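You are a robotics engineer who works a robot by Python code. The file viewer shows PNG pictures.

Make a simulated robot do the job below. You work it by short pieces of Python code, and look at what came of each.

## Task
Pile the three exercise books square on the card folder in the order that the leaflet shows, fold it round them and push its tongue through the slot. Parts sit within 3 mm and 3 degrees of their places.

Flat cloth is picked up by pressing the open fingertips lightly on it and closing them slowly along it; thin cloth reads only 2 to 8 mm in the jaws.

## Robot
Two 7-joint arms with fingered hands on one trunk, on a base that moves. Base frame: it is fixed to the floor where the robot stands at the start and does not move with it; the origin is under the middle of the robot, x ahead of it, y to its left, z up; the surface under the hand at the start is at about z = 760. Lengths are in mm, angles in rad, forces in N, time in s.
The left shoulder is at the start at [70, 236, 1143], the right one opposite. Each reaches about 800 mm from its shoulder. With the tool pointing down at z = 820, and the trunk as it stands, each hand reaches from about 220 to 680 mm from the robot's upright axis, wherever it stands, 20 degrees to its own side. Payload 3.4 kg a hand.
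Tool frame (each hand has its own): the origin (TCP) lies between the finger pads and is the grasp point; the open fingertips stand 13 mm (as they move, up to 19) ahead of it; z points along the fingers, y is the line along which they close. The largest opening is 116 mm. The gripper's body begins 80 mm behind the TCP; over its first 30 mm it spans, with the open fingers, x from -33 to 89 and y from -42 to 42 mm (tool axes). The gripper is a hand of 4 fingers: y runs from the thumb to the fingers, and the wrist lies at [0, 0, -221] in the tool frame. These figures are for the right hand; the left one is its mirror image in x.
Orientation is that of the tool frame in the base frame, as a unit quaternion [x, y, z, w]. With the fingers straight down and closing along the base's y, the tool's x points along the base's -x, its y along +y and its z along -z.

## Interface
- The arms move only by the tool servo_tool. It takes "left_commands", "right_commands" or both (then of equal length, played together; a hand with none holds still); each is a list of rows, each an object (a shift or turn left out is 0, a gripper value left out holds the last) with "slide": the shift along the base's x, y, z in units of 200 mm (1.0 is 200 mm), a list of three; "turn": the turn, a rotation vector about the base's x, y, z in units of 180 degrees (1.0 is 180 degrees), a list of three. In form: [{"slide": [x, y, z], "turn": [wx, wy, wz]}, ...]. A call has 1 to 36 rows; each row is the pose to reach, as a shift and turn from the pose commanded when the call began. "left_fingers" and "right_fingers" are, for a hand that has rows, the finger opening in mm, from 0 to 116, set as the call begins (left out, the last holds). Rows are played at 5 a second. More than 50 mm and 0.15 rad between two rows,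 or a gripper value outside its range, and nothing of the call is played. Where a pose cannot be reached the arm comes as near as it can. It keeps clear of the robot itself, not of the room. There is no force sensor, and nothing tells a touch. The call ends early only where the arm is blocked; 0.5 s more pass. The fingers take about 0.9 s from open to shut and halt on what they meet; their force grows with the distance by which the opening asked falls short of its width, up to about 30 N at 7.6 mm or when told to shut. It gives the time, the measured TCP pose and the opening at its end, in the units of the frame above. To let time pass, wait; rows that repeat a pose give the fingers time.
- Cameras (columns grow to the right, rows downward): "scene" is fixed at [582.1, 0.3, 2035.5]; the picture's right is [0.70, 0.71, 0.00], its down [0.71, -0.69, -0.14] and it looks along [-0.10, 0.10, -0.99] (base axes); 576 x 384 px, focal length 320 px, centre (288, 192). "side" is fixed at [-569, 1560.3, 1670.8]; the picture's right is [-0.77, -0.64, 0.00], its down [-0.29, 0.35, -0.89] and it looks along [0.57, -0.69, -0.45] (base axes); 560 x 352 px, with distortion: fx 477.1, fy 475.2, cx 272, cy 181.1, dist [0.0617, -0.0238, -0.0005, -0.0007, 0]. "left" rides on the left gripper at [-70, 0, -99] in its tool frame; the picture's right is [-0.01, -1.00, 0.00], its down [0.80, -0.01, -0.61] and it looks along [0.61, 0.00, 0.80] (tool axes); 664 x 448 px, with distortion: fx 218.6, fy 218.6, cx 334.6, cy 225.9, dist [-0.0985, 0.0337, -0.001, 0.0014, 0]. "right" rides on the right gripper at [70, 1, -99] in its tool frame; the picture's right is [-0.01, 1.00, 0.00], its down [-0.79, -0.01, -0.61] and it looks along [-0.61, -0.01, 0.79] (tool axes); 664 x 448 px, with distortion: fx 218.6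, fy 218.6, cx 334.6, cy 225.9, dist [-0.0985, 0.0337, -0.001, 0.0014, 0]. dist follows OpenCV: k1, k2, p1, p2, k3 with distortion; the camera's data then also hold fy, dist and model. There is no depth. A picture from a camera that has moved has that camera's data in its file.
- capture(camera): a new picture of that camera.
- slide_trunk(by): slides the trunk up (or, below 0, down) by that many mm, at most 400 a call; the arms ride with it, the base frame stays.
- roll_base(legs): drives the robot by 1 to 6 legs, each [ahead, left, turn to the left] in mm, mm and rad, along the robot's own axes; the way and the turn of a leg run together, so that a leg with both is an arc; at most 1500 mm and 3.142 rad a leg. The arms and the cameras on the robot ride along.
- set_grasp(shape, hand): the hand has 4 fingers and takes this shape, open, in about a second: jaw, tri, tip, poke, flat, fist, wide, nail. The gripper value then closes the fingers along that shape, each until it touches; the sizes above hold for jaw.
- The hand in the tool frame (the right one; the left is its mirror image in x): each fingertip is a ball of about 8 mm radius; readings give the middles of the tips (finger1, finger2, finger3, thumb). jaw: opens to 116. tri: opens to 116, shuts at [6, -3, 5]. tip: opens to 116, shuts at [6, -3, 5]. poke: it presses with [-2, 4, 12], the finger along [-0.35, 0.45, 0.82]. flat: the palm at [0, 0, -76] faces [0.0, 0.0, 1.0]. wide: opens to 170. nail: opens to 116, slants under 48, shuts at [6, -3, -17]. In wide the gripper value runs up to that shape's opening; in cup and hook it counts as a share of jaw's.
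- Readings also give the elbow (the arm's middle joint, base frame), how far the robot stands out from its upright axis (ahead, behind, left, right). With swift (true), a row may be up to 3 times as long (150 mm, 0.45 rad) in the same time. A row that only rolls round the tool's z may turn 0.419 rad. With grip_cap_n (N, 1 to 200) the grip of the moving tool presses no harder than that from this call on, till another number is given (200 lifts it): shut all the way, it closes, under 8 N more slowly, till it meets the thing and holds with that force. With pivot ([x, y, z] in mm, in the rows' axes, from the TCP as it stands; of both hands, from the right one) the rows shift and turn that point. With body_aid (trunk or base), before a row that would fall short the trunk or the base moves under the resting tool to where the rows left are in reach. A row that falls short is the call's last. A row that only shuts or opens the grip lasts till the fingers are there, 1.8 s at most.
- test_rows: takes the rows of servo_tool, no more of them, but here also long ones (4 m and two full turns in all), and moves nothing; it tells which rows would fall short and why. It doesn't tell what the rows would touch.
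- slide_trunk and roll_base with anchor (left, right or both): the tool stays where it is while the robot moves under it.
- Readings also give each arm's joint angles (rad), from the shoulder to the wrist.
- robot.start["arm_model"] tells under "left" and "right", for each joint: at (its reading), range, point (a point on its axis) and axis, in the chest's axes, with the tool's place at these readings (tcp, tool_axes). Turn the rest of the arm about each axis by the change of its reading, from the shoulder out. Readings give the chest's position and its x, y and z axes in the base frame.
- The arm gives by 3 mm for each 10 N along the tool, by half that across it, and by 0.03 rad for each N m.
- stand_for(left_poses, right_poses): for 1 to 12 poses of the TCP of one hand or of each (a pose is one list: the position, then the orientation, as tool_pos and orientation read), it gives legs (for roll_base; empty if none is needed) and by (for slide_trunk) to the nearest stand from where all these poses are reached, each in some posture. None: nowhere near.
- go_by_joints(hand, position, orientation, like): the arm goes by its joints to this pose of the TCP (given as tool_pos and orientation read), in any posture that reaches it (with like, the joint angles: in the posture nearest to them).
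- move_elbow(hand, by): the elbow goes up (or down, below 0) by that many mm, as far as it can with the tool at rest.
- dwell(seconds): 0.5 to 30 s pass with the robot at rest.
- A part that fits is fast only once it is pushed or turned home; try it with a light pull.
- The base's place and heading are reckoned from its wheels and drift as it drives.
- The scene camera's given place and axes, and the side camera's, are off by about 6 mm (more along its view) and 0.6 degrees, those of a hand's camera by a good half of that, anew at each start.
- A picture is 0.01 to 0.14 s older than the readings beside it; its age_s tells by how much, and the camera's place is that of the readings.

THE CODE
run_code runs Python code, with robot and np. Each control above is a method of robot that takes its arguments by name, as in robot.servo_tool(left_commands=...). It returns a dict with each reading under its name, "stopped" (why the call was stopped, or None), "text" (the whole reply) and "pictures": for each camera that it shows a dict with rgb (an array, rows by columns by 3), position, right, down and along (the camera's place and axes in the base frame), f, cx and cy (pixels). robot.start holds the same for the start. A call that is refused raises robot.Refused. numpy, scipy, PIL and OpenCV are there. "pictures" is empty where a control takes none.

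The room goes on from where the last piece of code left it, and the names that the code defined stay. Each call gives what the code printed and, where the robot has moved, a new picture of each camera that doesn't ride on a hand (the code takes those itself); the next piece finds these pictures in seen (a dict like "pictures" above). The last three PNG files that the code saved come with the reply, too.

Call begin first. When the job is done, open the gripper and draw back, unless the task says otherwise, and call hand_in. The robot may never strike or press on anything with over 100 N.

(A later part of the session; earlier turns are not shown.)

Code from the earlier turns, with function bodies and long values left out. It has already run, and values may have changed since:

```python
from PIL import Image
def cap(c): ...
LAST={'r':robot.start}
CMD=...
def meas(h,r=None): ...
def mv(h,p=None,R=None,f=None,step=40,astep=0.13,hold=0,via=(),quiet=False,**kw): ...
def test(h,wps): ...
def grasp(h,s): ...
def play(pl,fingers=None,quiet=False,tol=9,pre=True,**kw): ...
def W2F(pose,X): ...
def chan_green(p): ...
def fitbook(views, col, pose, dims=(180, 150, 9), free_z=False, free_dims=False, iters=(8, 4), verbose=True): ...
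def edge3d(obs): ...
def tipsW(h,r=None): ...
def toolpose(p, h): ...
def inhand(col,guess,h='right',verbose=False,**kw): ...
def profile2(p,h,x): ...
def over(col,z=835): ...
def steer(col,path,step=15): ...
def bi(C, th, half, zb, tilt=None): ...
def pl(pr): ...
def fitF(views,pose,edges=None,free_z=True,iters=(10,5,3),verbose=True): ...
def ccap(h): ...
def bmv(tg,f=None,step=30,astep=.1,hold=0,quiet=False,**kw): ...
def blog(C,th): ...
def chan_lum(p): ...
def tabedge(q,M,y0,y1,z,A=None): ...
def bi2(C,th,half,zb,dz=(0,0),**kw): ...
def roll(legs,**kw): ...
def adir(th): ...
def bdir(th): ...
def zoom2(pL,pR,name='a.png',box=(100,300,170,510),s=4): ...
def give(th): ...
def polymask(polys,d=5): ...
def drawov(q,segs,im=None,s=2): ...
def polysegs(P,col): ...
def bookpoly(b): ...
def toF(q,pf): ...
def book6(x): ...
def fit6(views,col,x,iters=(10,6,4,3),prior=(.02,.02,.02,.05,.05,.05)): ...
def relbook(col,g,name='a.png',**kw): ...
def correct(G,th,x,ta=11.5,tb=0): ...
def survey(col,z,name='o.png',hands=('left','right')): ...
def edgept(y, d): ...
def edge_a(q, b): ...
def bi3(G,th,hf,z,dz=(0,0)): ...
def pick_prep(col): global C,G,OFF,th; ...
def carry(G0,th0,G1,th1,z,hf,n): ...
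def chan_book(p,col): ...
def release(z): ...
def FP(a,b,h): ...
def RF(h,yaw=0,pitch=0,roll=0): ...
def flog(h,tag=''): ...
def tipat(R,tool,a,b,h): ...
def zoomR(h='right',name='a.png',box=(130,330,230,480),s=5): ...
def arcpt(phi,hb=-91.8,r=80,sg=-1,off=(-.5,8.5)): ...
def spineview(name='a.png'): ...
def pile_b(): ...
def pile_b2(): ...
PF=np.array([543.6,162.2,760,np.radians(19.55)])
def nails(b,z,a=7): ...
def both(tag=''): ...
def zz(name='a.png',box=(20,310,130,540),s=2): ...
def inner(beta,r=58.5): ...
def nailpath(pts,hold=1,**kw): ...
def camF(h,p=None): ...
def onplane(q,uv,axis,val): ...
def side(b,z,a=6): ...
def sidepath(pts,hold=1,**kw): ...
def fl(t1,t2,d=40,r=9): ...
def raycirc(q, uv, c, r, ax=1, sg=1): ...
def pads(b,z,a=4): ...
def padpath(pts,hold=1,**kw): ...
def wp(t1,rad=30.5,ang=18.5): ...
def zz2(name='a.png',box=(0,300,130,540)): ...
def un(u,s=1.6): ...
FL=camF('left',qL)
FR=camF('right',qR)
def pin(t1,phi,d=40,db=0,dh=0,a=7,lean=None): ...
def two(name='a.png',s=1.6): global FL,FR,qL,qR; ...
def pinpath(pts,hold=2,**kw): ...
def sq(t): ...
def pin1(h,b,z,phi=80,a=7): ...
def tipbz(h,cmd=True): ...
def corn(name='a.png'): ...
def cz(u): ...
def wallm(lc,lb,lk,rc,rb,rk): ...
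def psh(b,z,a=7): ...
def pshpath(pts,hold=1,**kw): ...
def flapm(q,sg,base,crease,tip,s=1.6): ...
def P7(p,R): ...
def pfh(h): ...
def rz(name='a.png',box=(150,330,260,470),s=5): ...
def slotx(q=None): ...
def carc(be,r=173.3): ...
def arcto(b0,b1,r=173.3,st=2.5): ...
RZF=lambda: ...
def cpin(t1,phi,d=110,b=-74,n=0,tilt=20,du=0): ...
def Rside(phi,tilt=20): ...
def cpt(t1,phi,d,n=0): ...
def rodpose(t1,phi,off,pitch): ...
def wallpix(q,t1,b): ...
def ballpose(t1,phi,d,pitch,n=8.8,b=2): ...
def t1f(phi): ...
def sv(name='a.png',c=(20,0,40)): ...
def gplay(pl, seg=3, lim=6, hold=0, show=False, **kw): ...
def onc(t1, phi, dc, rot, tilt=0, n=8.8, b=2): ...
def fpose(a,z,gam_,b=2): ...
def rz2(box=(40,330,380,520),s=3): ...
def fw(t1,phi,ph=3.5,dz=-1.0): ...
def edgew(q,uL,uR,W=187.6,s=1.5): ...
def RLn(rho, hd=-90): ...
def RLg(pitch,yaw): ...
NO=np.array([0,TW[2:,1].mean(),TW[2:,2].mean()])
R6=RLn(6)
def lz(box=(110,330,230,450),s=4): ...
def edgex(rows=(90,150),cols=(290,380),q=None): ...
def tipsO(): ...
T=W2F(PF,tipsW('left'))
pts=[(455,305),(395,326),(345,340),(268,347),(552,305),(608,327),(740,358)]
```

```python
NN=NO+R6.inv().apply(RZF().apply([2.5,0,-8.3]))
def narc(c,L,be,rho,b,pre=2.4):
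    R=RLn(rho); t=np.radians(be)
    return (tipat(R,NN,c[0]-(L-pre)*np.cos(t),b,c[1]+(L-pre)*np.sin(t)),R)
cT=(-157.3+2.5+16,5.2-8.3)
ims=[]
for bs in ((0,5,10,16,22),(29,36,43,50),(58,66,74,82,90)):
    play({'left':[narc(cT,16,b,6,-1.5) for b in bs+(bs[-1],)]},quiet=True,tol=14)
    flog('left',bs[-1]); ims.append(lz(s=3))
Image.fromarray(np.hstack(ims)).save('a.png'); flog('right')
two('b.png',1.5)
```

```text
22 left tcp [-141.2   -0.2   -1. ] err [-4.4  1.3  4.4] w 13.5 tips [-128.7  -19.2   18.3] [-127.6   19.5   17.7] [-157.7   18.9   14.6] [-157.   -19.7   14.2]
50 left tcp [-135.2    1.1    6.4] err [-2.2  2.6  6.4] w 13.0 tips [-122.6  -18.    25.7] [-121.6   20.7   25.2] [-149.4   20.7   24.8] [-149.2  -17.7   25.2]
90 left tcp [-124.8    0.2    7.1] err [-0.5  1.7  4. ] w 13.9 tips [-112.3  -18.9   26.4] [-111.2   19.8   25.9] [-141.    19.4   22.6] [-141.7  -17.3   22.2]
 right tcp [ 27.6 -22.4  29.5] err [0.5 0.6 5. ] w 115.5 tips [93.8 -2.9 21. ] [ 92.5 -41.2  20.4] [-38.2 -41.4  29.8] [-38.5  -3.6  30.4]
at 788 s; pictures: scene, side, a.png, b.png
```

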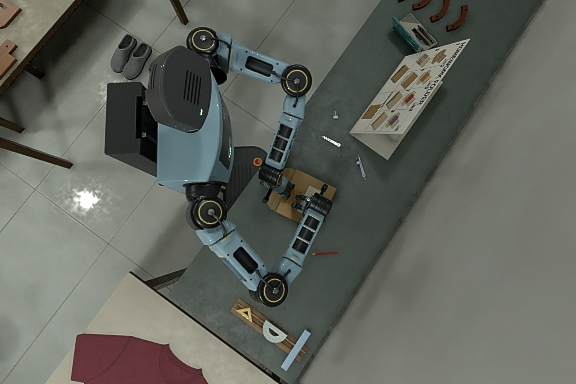

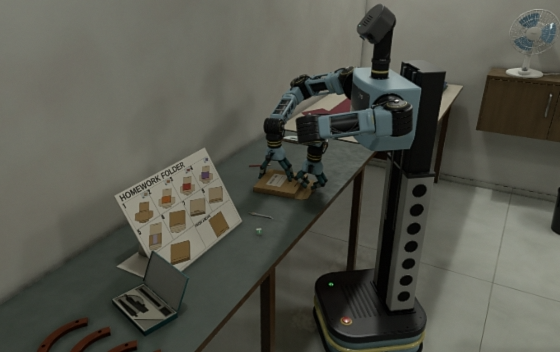

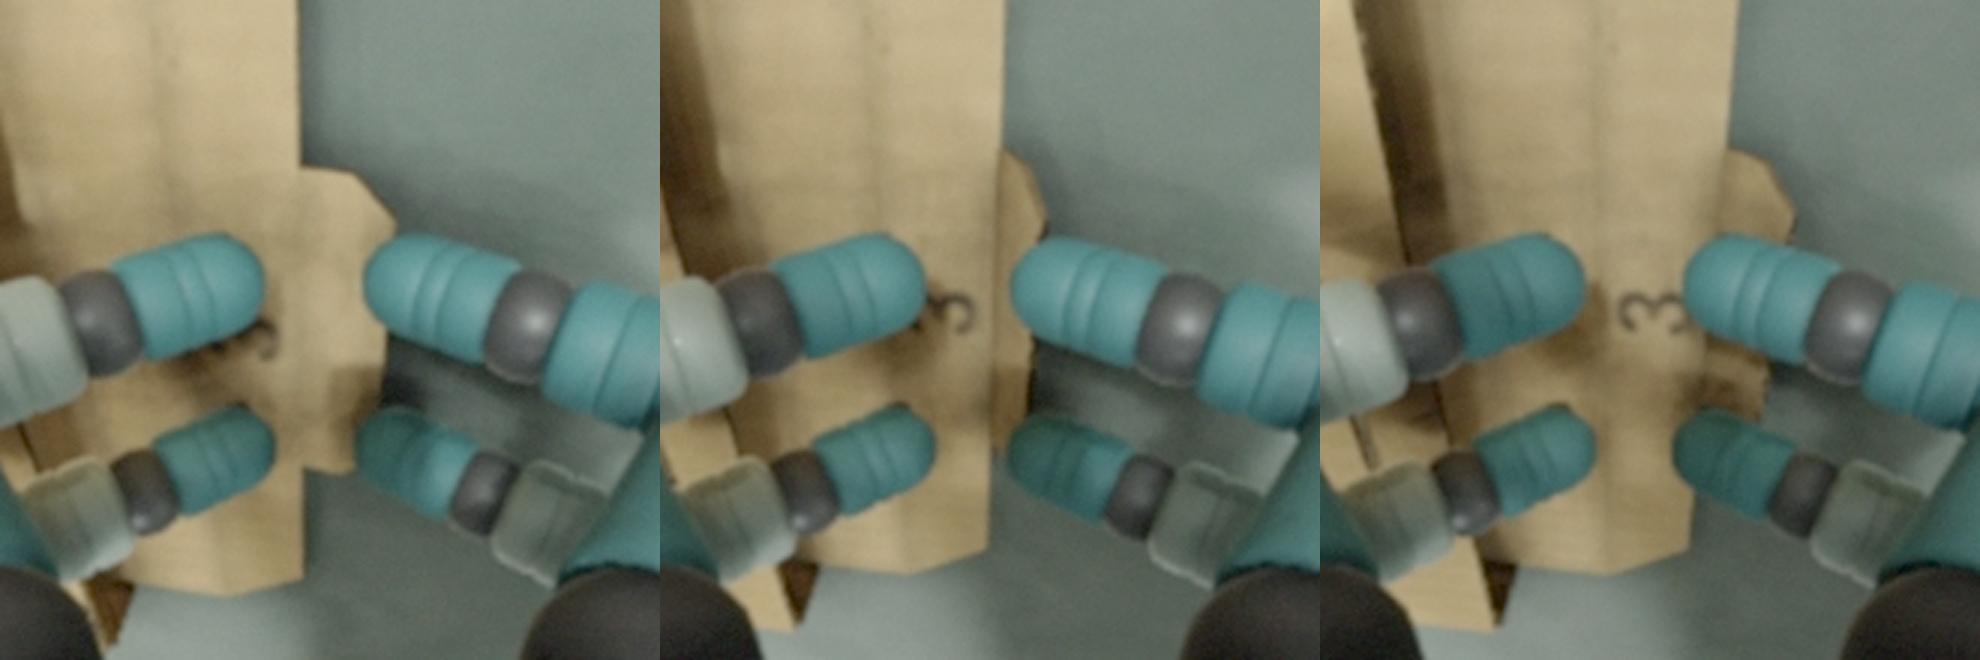

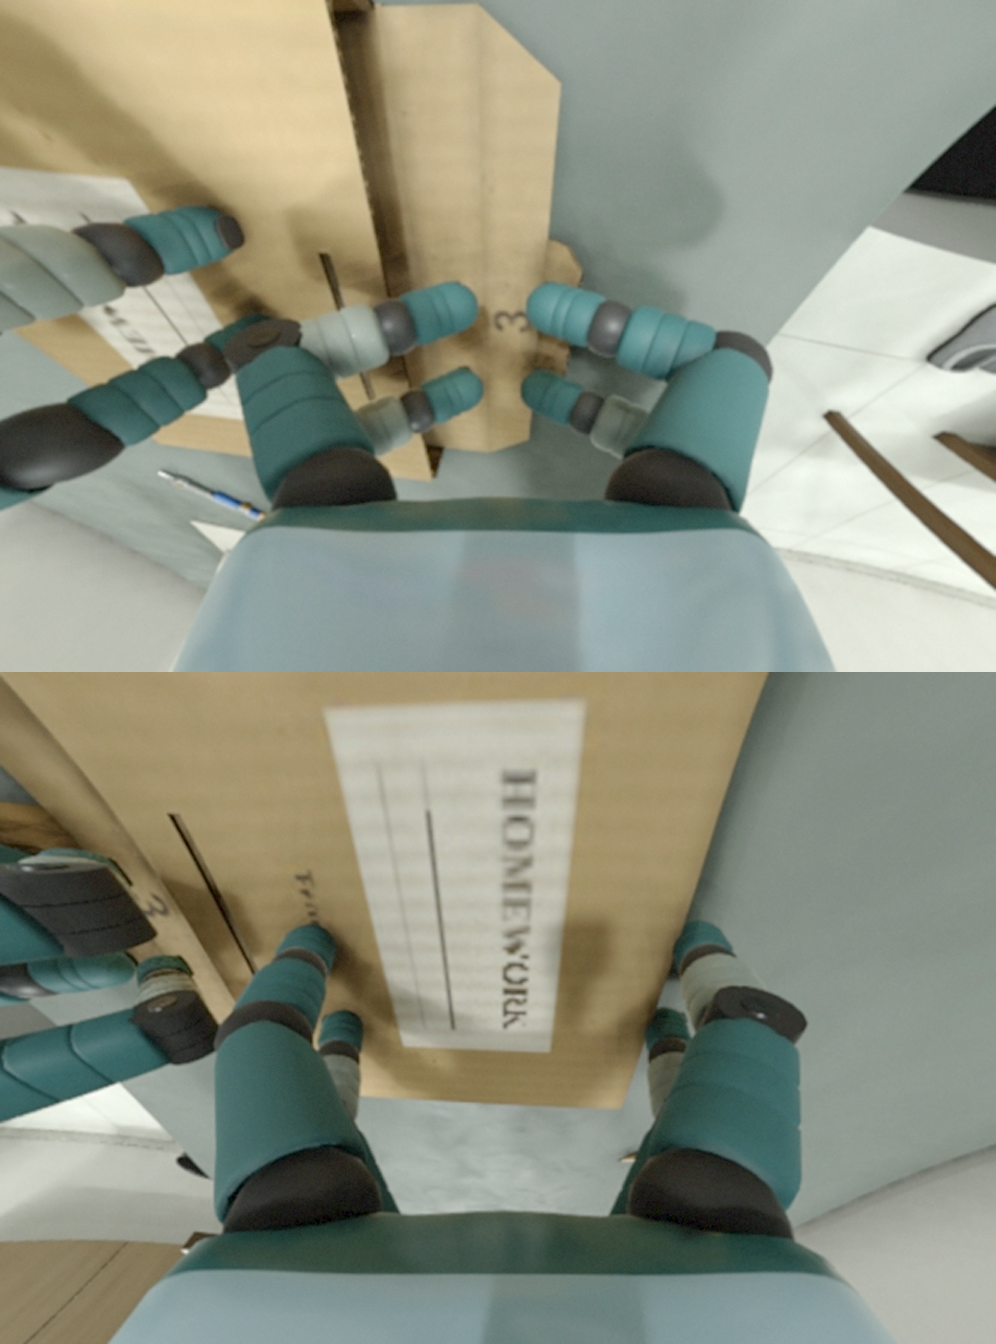

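```python
R3=RLn(3)
def ob(a,z,R=R3,b=-1.5): return (tipat(R,NO,a+1.5,b,z-4.0),R)   # outer balls, in measured terms
play({'left':[ob(-141,27,R6),ob(-152,28),ob(-164,27),ob(-164,20),ob(-164,14),ob(-164,9.6),ob(-164,9.6)]},quiet=True,tol=14)
flog('left'); ims=[lz(s=3)]
for seg in ([(-161,9.4),(-158,9.4),(-155,9.6),(-152.5,10)],[(-150.5,11.5),(-148.5,13),(-146.5,14)]):
    play({'left':[ob(*p) for p in seg+[seg[-1]]]},quiet=True,tol=14); flog('left'); ims.append(lz(s=3))
Image.fromarray(np.hstack(ims)).save('a.png'); flog('right')
```

```text
left tcp [-147.4   -0.    -6.1] err [-1.2  1.5  4.8] w 14.4 tips [-134.   -19.1   12.7] [-133.    19.6   12. ] [-162.9   19.3   10.1] [-163.6  -17.4    9.9]
 left tcp [-135.2    1.4   -6.5] err [-0.4  2.9  4. ] w 14.4 tips [-121.9  -17.7   12.3] [-120.8   21.    11.6] [-151.8   21.3    9.2] [-151.4  -16.1    9.4]
 left tcp [-132.4   -0.3   -2.1] err [-3.6  1.2  4.4] w 14.7 tips [-119.   -19.3   16.7] [-118.    19.4   16. ] [-148.7   18.    13.8] [-148.6  -19.1   14.4]
 right tcp [ 27.  -22.4  29.7] err [-0.2  0.6  5.2] w 115.7 tips [92.8 -3.3 21.3] [ 91.9 -41.3  20.5] [-39.  -41.5  29. ] [-38.8  -4.   29.4]
at 793 s; pictures: scene, side, a.png
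```

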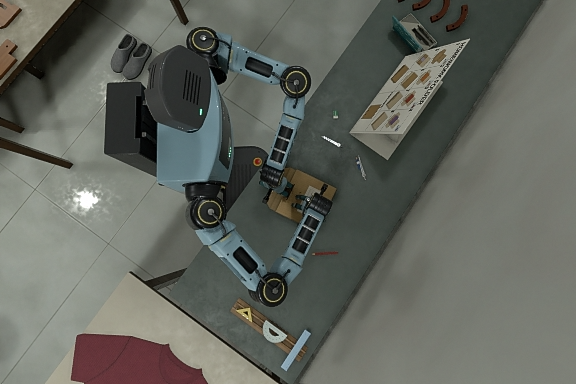

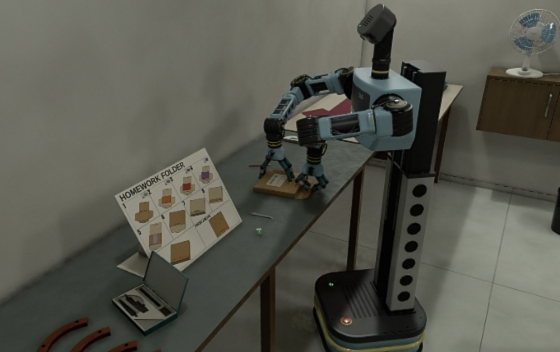

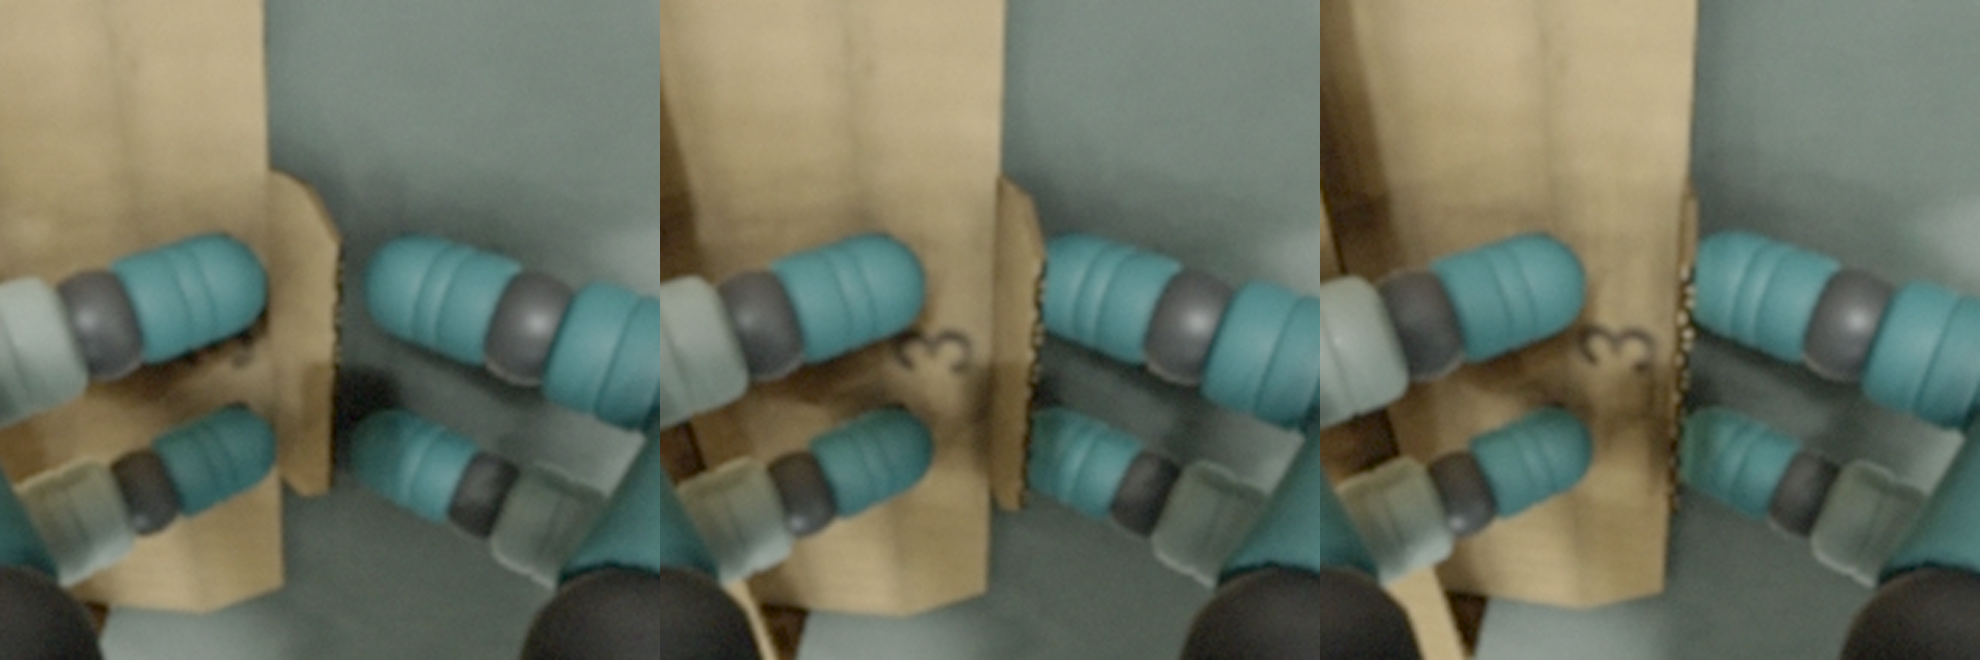

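```python
ims=[]
for seg in ([(-144.5,15,5),(-142.5,15.5,8),(-140.5,15.5,10)],[(-138.5,15.2,12),(-137,14.6,13)]):
    play({'left':[ob(p[0],p[1],RLn(p[2])) for p in seg+[seg[-1]]*2]},quiet=True,tol=14); flog('left'); ims.append(lz(s=4))
Image.fromarray(np.hstack(ims)).save('a.png'); flog('right'); two('b.png',1.5)
```

```text
left tcp [-124.4   -0.5    1.7] err [-3.5  1.   4.6] w 14.8 tips [-113.3  -19.7   21.8] [-112.1   19.    21.3] [-143.    18.5   15.1] [-142.6  -18.6   16.3]
 left tcp [-122.6   -0.8    2.5] err [-5.9  0.7  5.4] w 15.7 tips [-112.6  -19.8   23.2] [-111.3   18.9   22.7] [-142.6   18.3   15. ] [-142.9  -19.4   15.8]
 right tcp [ 27.2 -22.3  29.7] err [0.1 0.7 5.2] w 114.0 tips [92.7 -3.5 19.8] [ 92.4 -40.8  21.1] [-38.7 -41.5  29.1] [-38.9  -3.5  29.6]
at 795 s; pictures: scene, side, a.png, b.png
```

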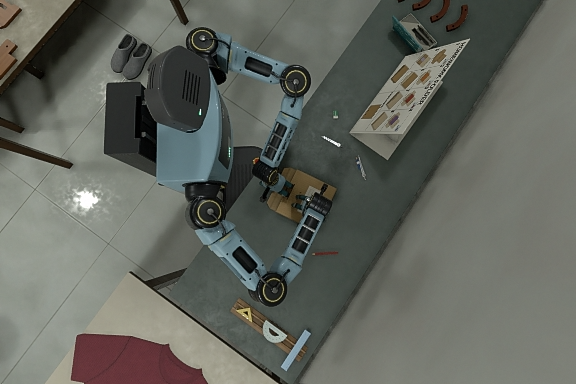

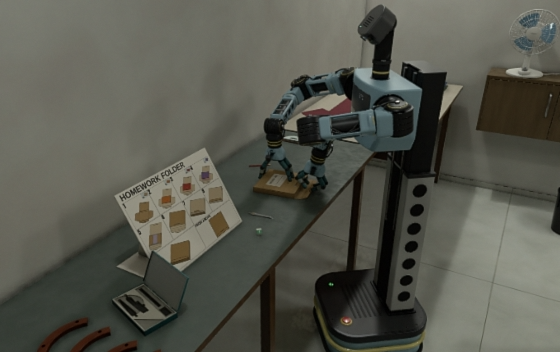

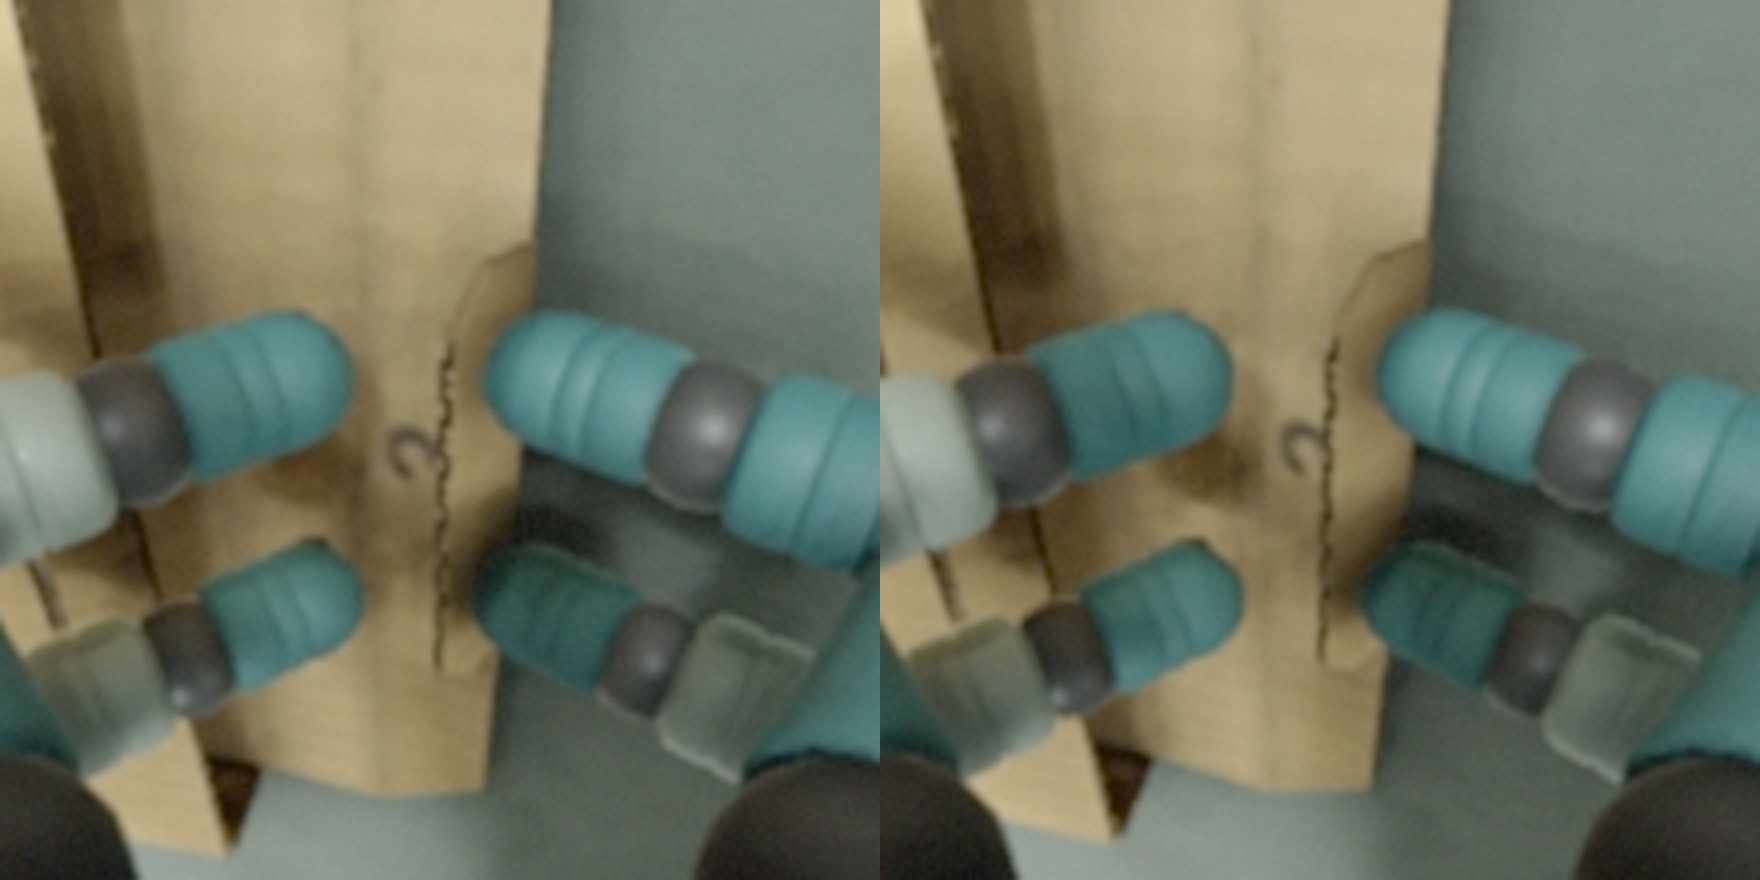

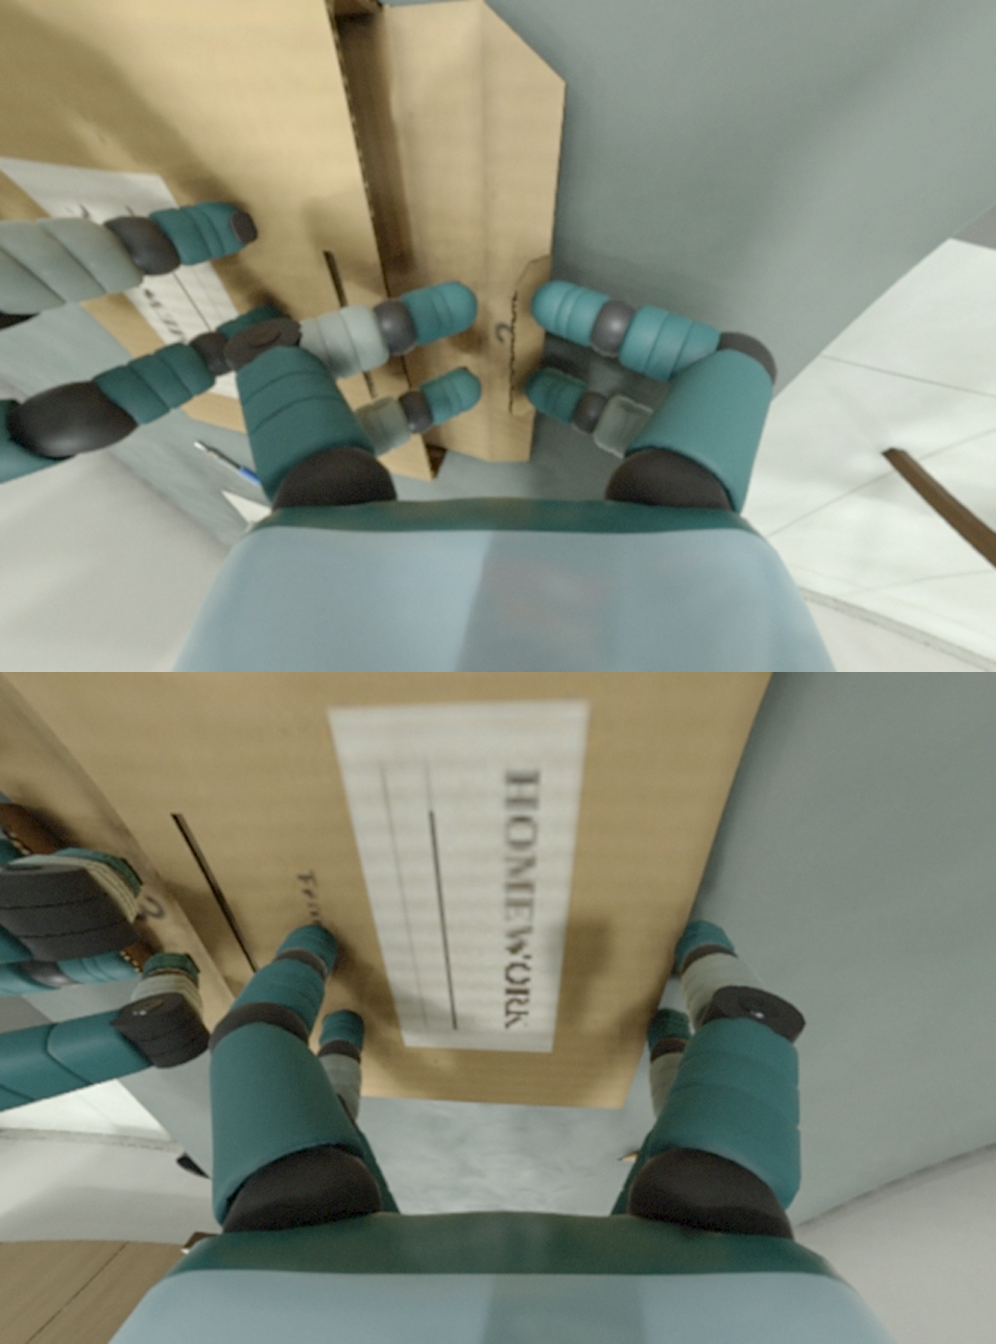

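```python
print('held: crease',onplane(FL,[[366,170.5]],1,-34),'tip',onplane(FL,[[344.3,194.5]],1,-27),onplane(FL,[[340.5,274]],1,27),'lipcorner',onplane(FL,[un((528,461),1.5)],1,77.7))
play({'left':[ob(a,z,RLn(r)) for a,z,r in [(-141,15.5,11),(-145,15.5,9),(-149,16,7),(-154,18,6),(-158,26,6),(-158,38,6),(-156,46,6),(-156,46,6)]]},quiet=True,tol=14)
both(); two('b.png',1.5); Image.fromarray(lz((90,330,230,450),5)).save('a.png')
```

```text
held: crease [[-138.6  -34.    16.8]] tip [[-131.4  -27.    27. ]] [[-130.1   27.    23.2]] lipcorner [[-137.4   77.7   10.9]]
 left tcp [-138.8    0.5   30.9] err [-1.4  2.   4.6] w 14.3 tips [-126.5  -18.7   50.2] [-125.3   20.    49.7] [-155.6   19.3   47. ] [-155.5  -19.    47.3]
 right tcp [ 27.8 -22.3  29.6] err [0.7 0.7 5.1] w 115.8 tips [93.4 -3.5 19.9] [ 93.3 -41.8  20.3] [-38.1 -41.5  28.8] [-38.4  -3.5  29.5]
at 797 s; pictures: scene, side, b.png, a.png
```

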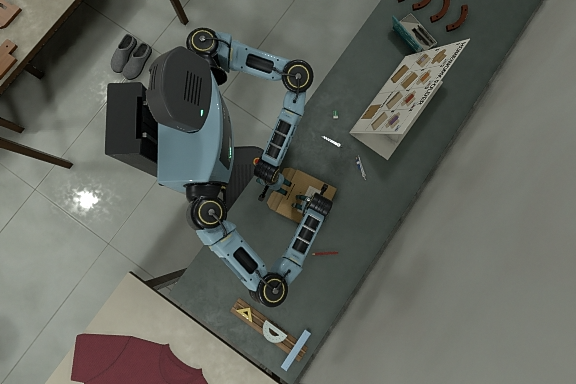

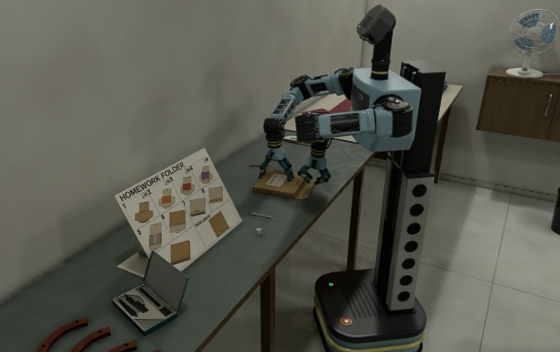

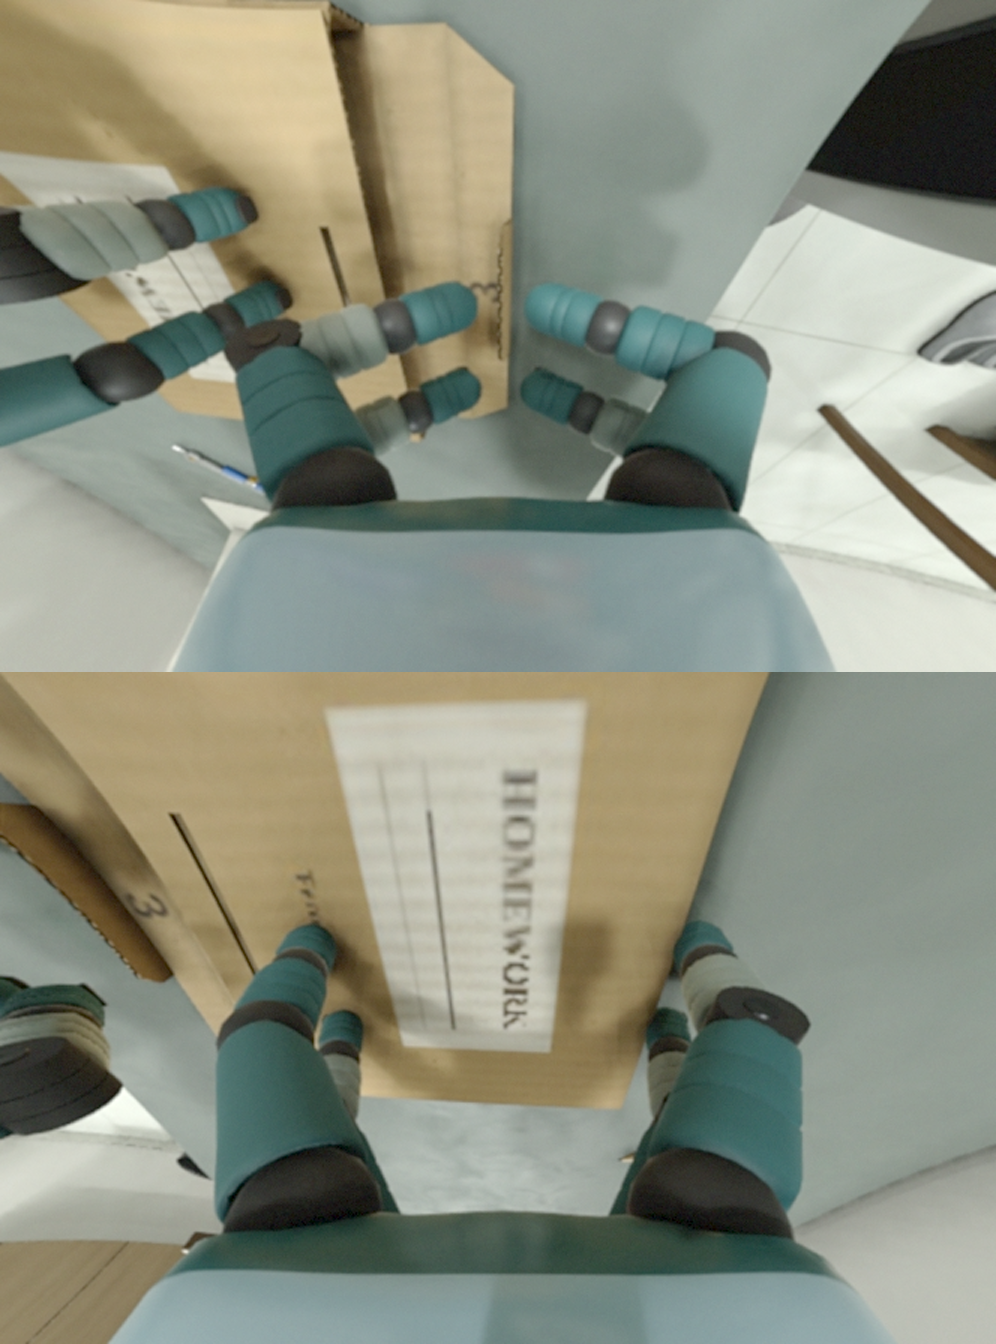

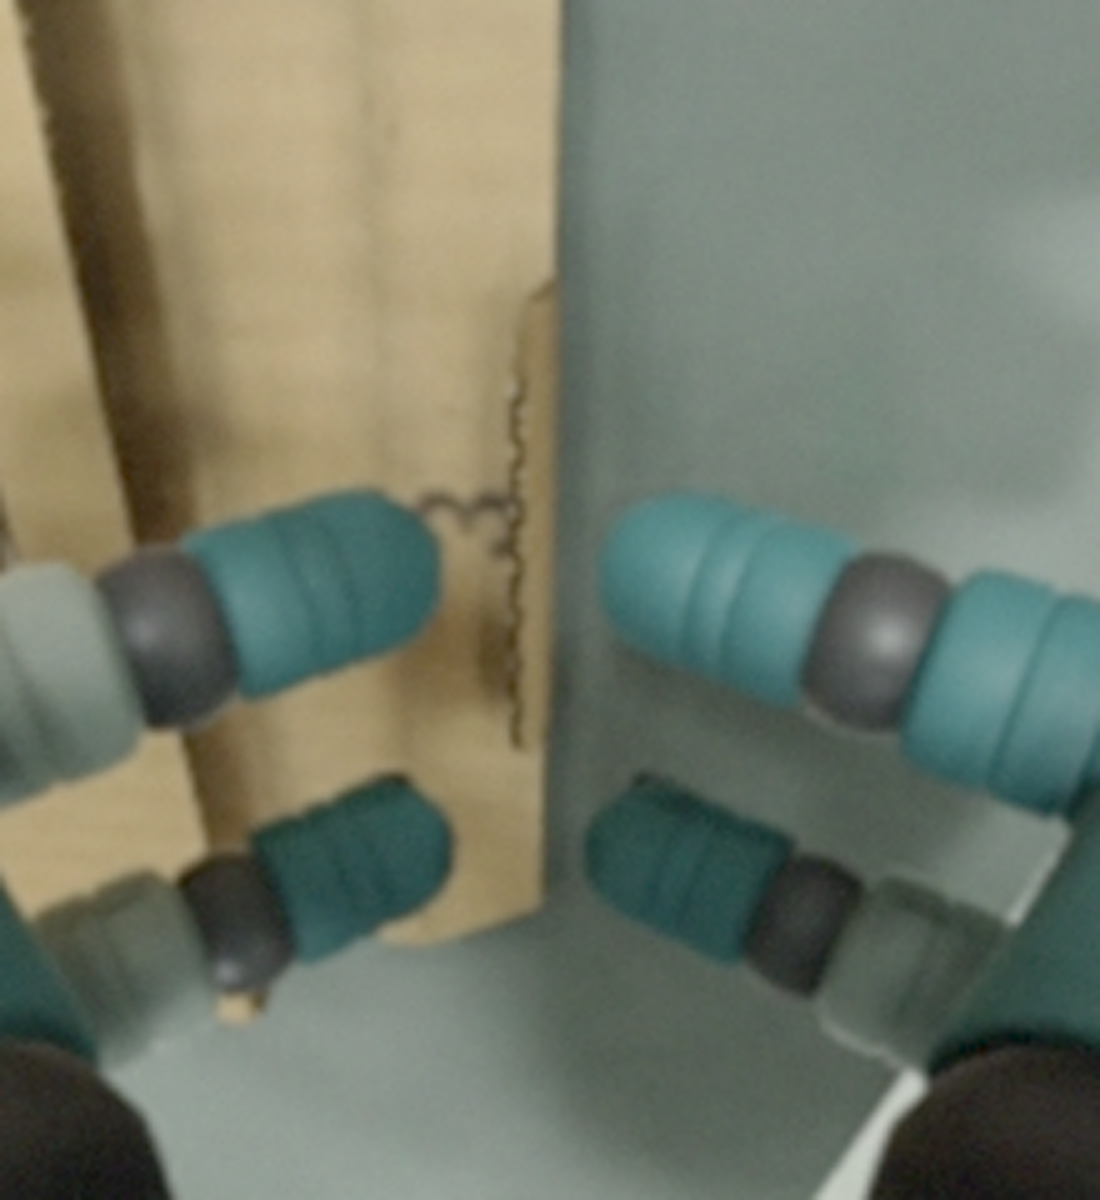

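```python
def z5(u): return [(u[0]+.5)/5-.5+230,(u[1]+.5)/5-.5+90]
print(FL['position'])
Cc=onplane(FL,[z5((558,200)),z5((547,800)),un((514,85),1.5),un((446,24),1.5)],2,1.5); print(Cc)
a0=Cc[:2,0].mean()
print(raycirc(FL,z5((518,500)),np.array([-a0,.75]),16,0,-1))
print(onplane(FL,[z5((522,385))],1,-27),onplane(FL,[z5((520,745))],1,27))
print(onplane(FL,[un((324,227),1.5),un((324,3),1.5),un((381,300),1.5)],2,23.5))
print('right cam',raycirc(FR,un((45,874-672),1.5),np.array([137,.75]),16,0,-1),onplane(FR,[un((36,805-672),1.5),un((172,975-672),1.5)],2,1.5))
```

```text
[-148.7  -71.5  134.1]
[[-138.2  -39.7    1.5]
 [-138.4   56.     1.5]
 [-138.1  -75.1    1.5]
 [-116.5  -90.9    1.5]]
[(101.0, array([ -8.1, 135.3,  16.5])), (-114.0, array([  8.2, 131.8, -13.9]))]
[[-136.8  -27.    26.5]] [[-136.1   27.    21.3]]
[[-70.  -32.6  23.5]
 [-89.7 -92.2  23.5]
 [-86.   -2.   23.5]]
right cam [(75.3, array([ 15.6, 141.1,  16.2])), (40.3, array([ 14.4, 149.2,  11.1]))] [[-142.9   34.7    1.5]
 [-144.9  -34.8    1.5]]
at 797 s; pictures: none, as the robot has not moved
```

```python
play({'left':[ob(-158,58,R6),ob(-160,72,R6),ob(-160,72,R6)]},quiet=True,tol=14)
grasp('left','jaw'); r=play({'left':[CMD['left']]*4},{'left':30},quiet=True,tol=14)
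TW=np.array(r['left_fingertips']); JO=np.array([0,TW[2:,1].mean(),TW[2:,2].mean()]); print(TW,JO)
def jb(a,z,rho=22,b=2): R=RLn(rho); return (tipat(R,JO,a+1.5,b-1.5,z-4.2),R)
test('left',[jb(-160,40,15),jb(-155,12),jb(-143,15),jb(-130,23),jb(-110,24)])
both()
```

```text
left jaw 113.2 [[-18.7, 63.1, 5.0], [18.7, 63.0, 5.0], [19.6, -62.5, 5.8], [-18.6, -64.7, 4.7]]
[[-18.6  22.5   4.5]
 [ 19.5  23.3   4.7]
 [ 19.4 -21.6   5. ]
 [-18.9 -23.7   5.3]] [  0.  -22.6   5.2]
every row is in reach
left fingertips at the last pose, as now bent (base frame): [[488.0, 120.0, 801.0], [476.0, 156.0, 801.0], [436.0, 141.0, 784.0], [448.0, 105.0, 784.0]]
 left tcp [-142.1    0.9   56.3] err [-0.7  2.4  4. ] w 28.1 tips [-119.3  -17.7   54.1] [-118.4   20.4   53.9] [-163.    20.3   49.1] [-165.1  -18.    48.7]
 right tcp [ 27.4 -22.3  29.4] err [0.3 0.7 4.9] w 114.6 tips [92.7 -3.6 21.2] [ 94.  -40.7  20.2] [-38.5 -41.5  28.9] [-38.6  -3.8  30.4]
at 802 s; pictures: scene, side
```

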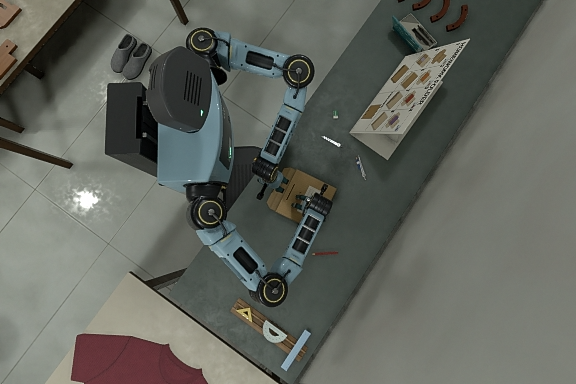

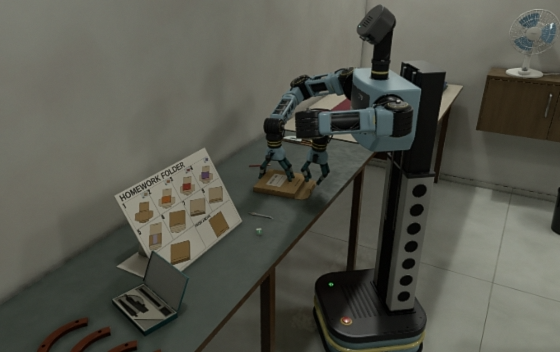

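```python
p,R=jb(-160,40,18); mv('left',p,R,step=15,quiet=True,tol=14)
play({'left':[jb(-158,28,22),jb(-156,18),jb(-155,12),jb(-152,10.5),jb(-150,10.5),jb(-150,10.5)]},quiet=True,tol=14)
flog('left'); ims=[lz(s=3)]
for seg in ([(-147.5,11),(-145,12),(-143,13)],[(-141.3,13.8),(-139.5,14.3)]):
    play({'left':[jb(*p) for p in seg+[seg[-1]]]},quiet=True,tol=14); flog('left'); ims.append(lz(s=3))
Image.fromarray(np.hstack(ims)).save('a.png'); two('b.png',1.5)
```

```text
left tcp [-129.9    2.7   23.7] err [-0.5  2.2  4.1] w 28.6 tips [-106.8  -16.2   27.7] [-106.5   22.1   27.9] [-149.1   22.     9.5] [-150.   -16.3   10. ]
 left tcp [-124.9    0.5   25.7] err [-2.5 -0.   3.6] w 31.4 tips [-101.7  -18.3   29.7] [-101.5   20.    29.9] [-145.7   19.9   12.1] [-145.7  -18.9   13.2]
 left tcp [-120.8    2.2   26.9] err [-1.9  1.7  3.5] w 29.9 tips [-97.7 -16.6  30.8] [-97.4  21.7  31. ] [-141.7   21.6   13.4] [-141.1  -16.3   13.3]
at 807 s; pictures: scene, side, a.png, b.png
```

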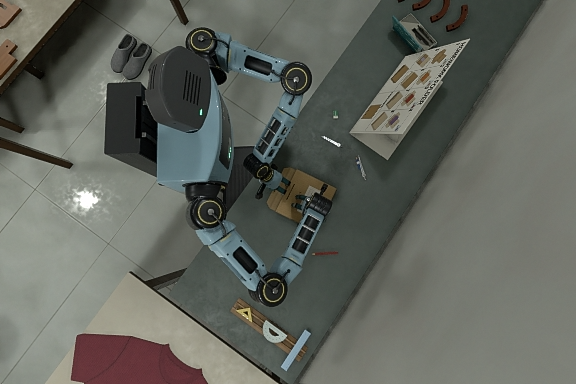

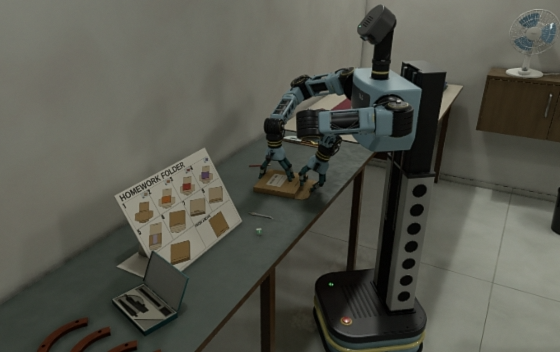

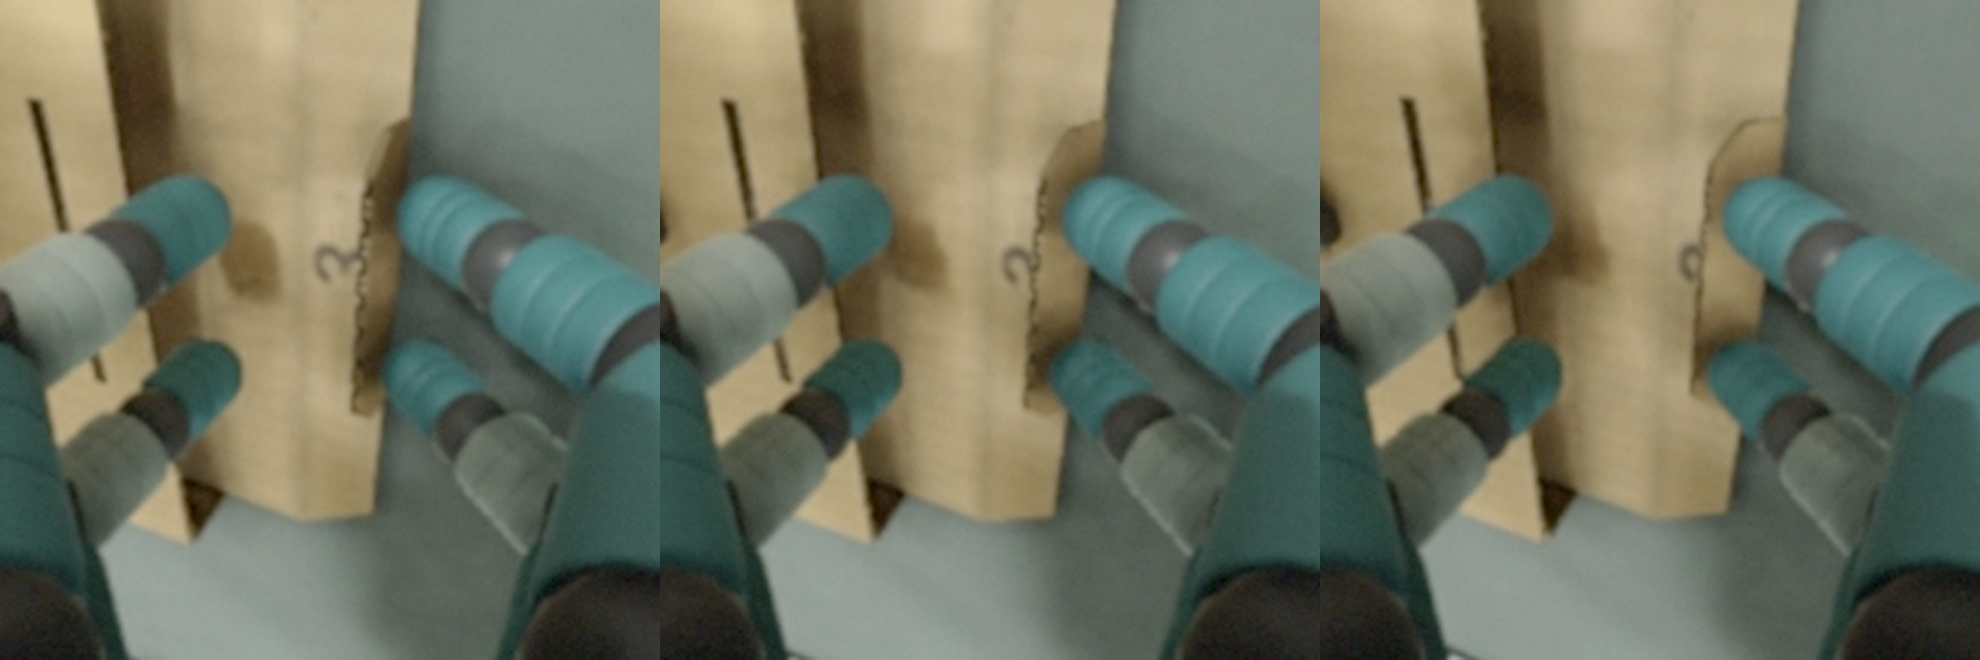

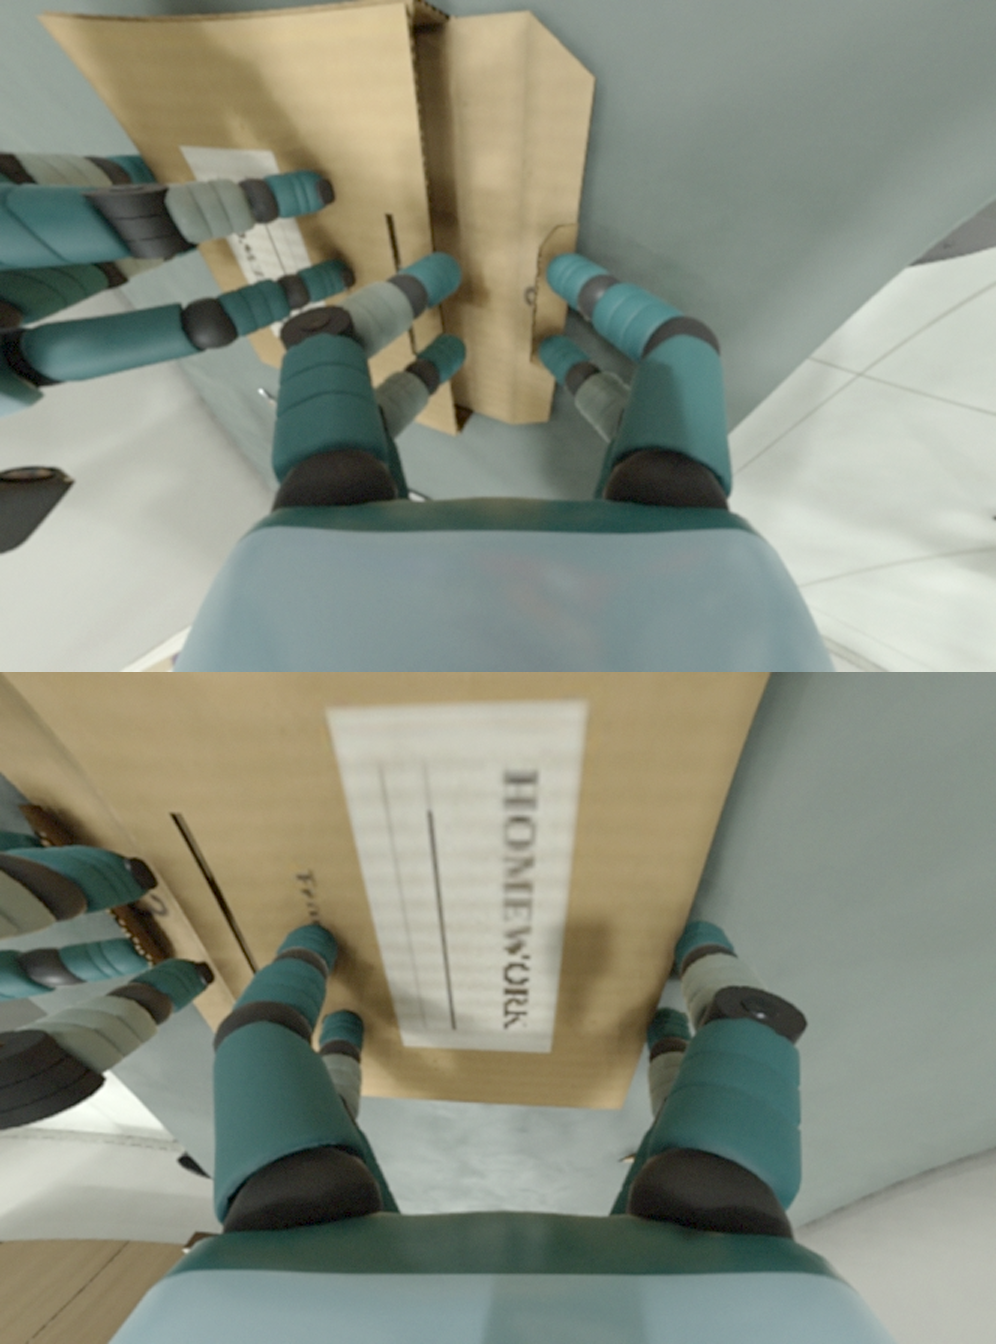

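```python
def cF(u,b,s=1.5): return onplane(FL,[un(u,s)],1,b)[0]
print(FL['position'])
print('lip hinge L',cF((512,422),93.8),'lip corner L',cF((549,421),77.7),'base corner L',cF((474,411),93.8))
print('tongue tip L',cF((533,361),27),'tongue crease R',cF((577,223),-34),'tongue tip R',cF((541,253),-27))
print('flat?',onplane(FL,[un(u,1.5) for u in [(512,422),(528,11),(594,76),(549,421),(577,223)]],2,1.5))
```

```text
[-159.1  -69.6  124.7]
lip hinge L [-116.6   93.8    2.5] lip corner L [-139.8   77.7    6.2] base corner L [-90.9  93.8   3.6]
tongue tip L [-130.6   27.    17.2] tongue crease R [-140.8  -34.    11. ] tongue tip R [-132.5  -27.    24.9]
flat? [[-116.2   95.2    1.5]
 [-117.1  -91.5    1.5]
 [-138.7  -75.9    1.5]
 [-139.    83.5    1.5]
 [-139.2  -31.     1.5]]
at 807 s; pictures: none, as the robot has not moved
```

```python
both('now')
two('a.png',1.5)
Image.fromarray(lz()).save('b.png')
sv('c.png',(-100,0,20))
print(FL['position'],FR['position'])
```

```text
now left tcp [-120.8    2.2   26.9] err [-1.9  1.7  3.5] w 29.9 tips [-97.7 -16.6  30.8] [-97.4  21.7  31. ] [-141.7   21.6   13.4] [-141.1  -16.3   13.3]
now right tcp [ 28.1 -23.1  30.4] err [ 1.  -0.1  5.9] w 115.2 tips [93.5 -4.  21.5] [ 93.4 -42.1  21.3] [-38.5 -42.4  29.2] [-37.3  -4.3  30.4]
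[-159.1  -69.6  124.7] [ 33.9  43.5 125.9]
at 807 s; pictures: a.png, b.png, c.png
```

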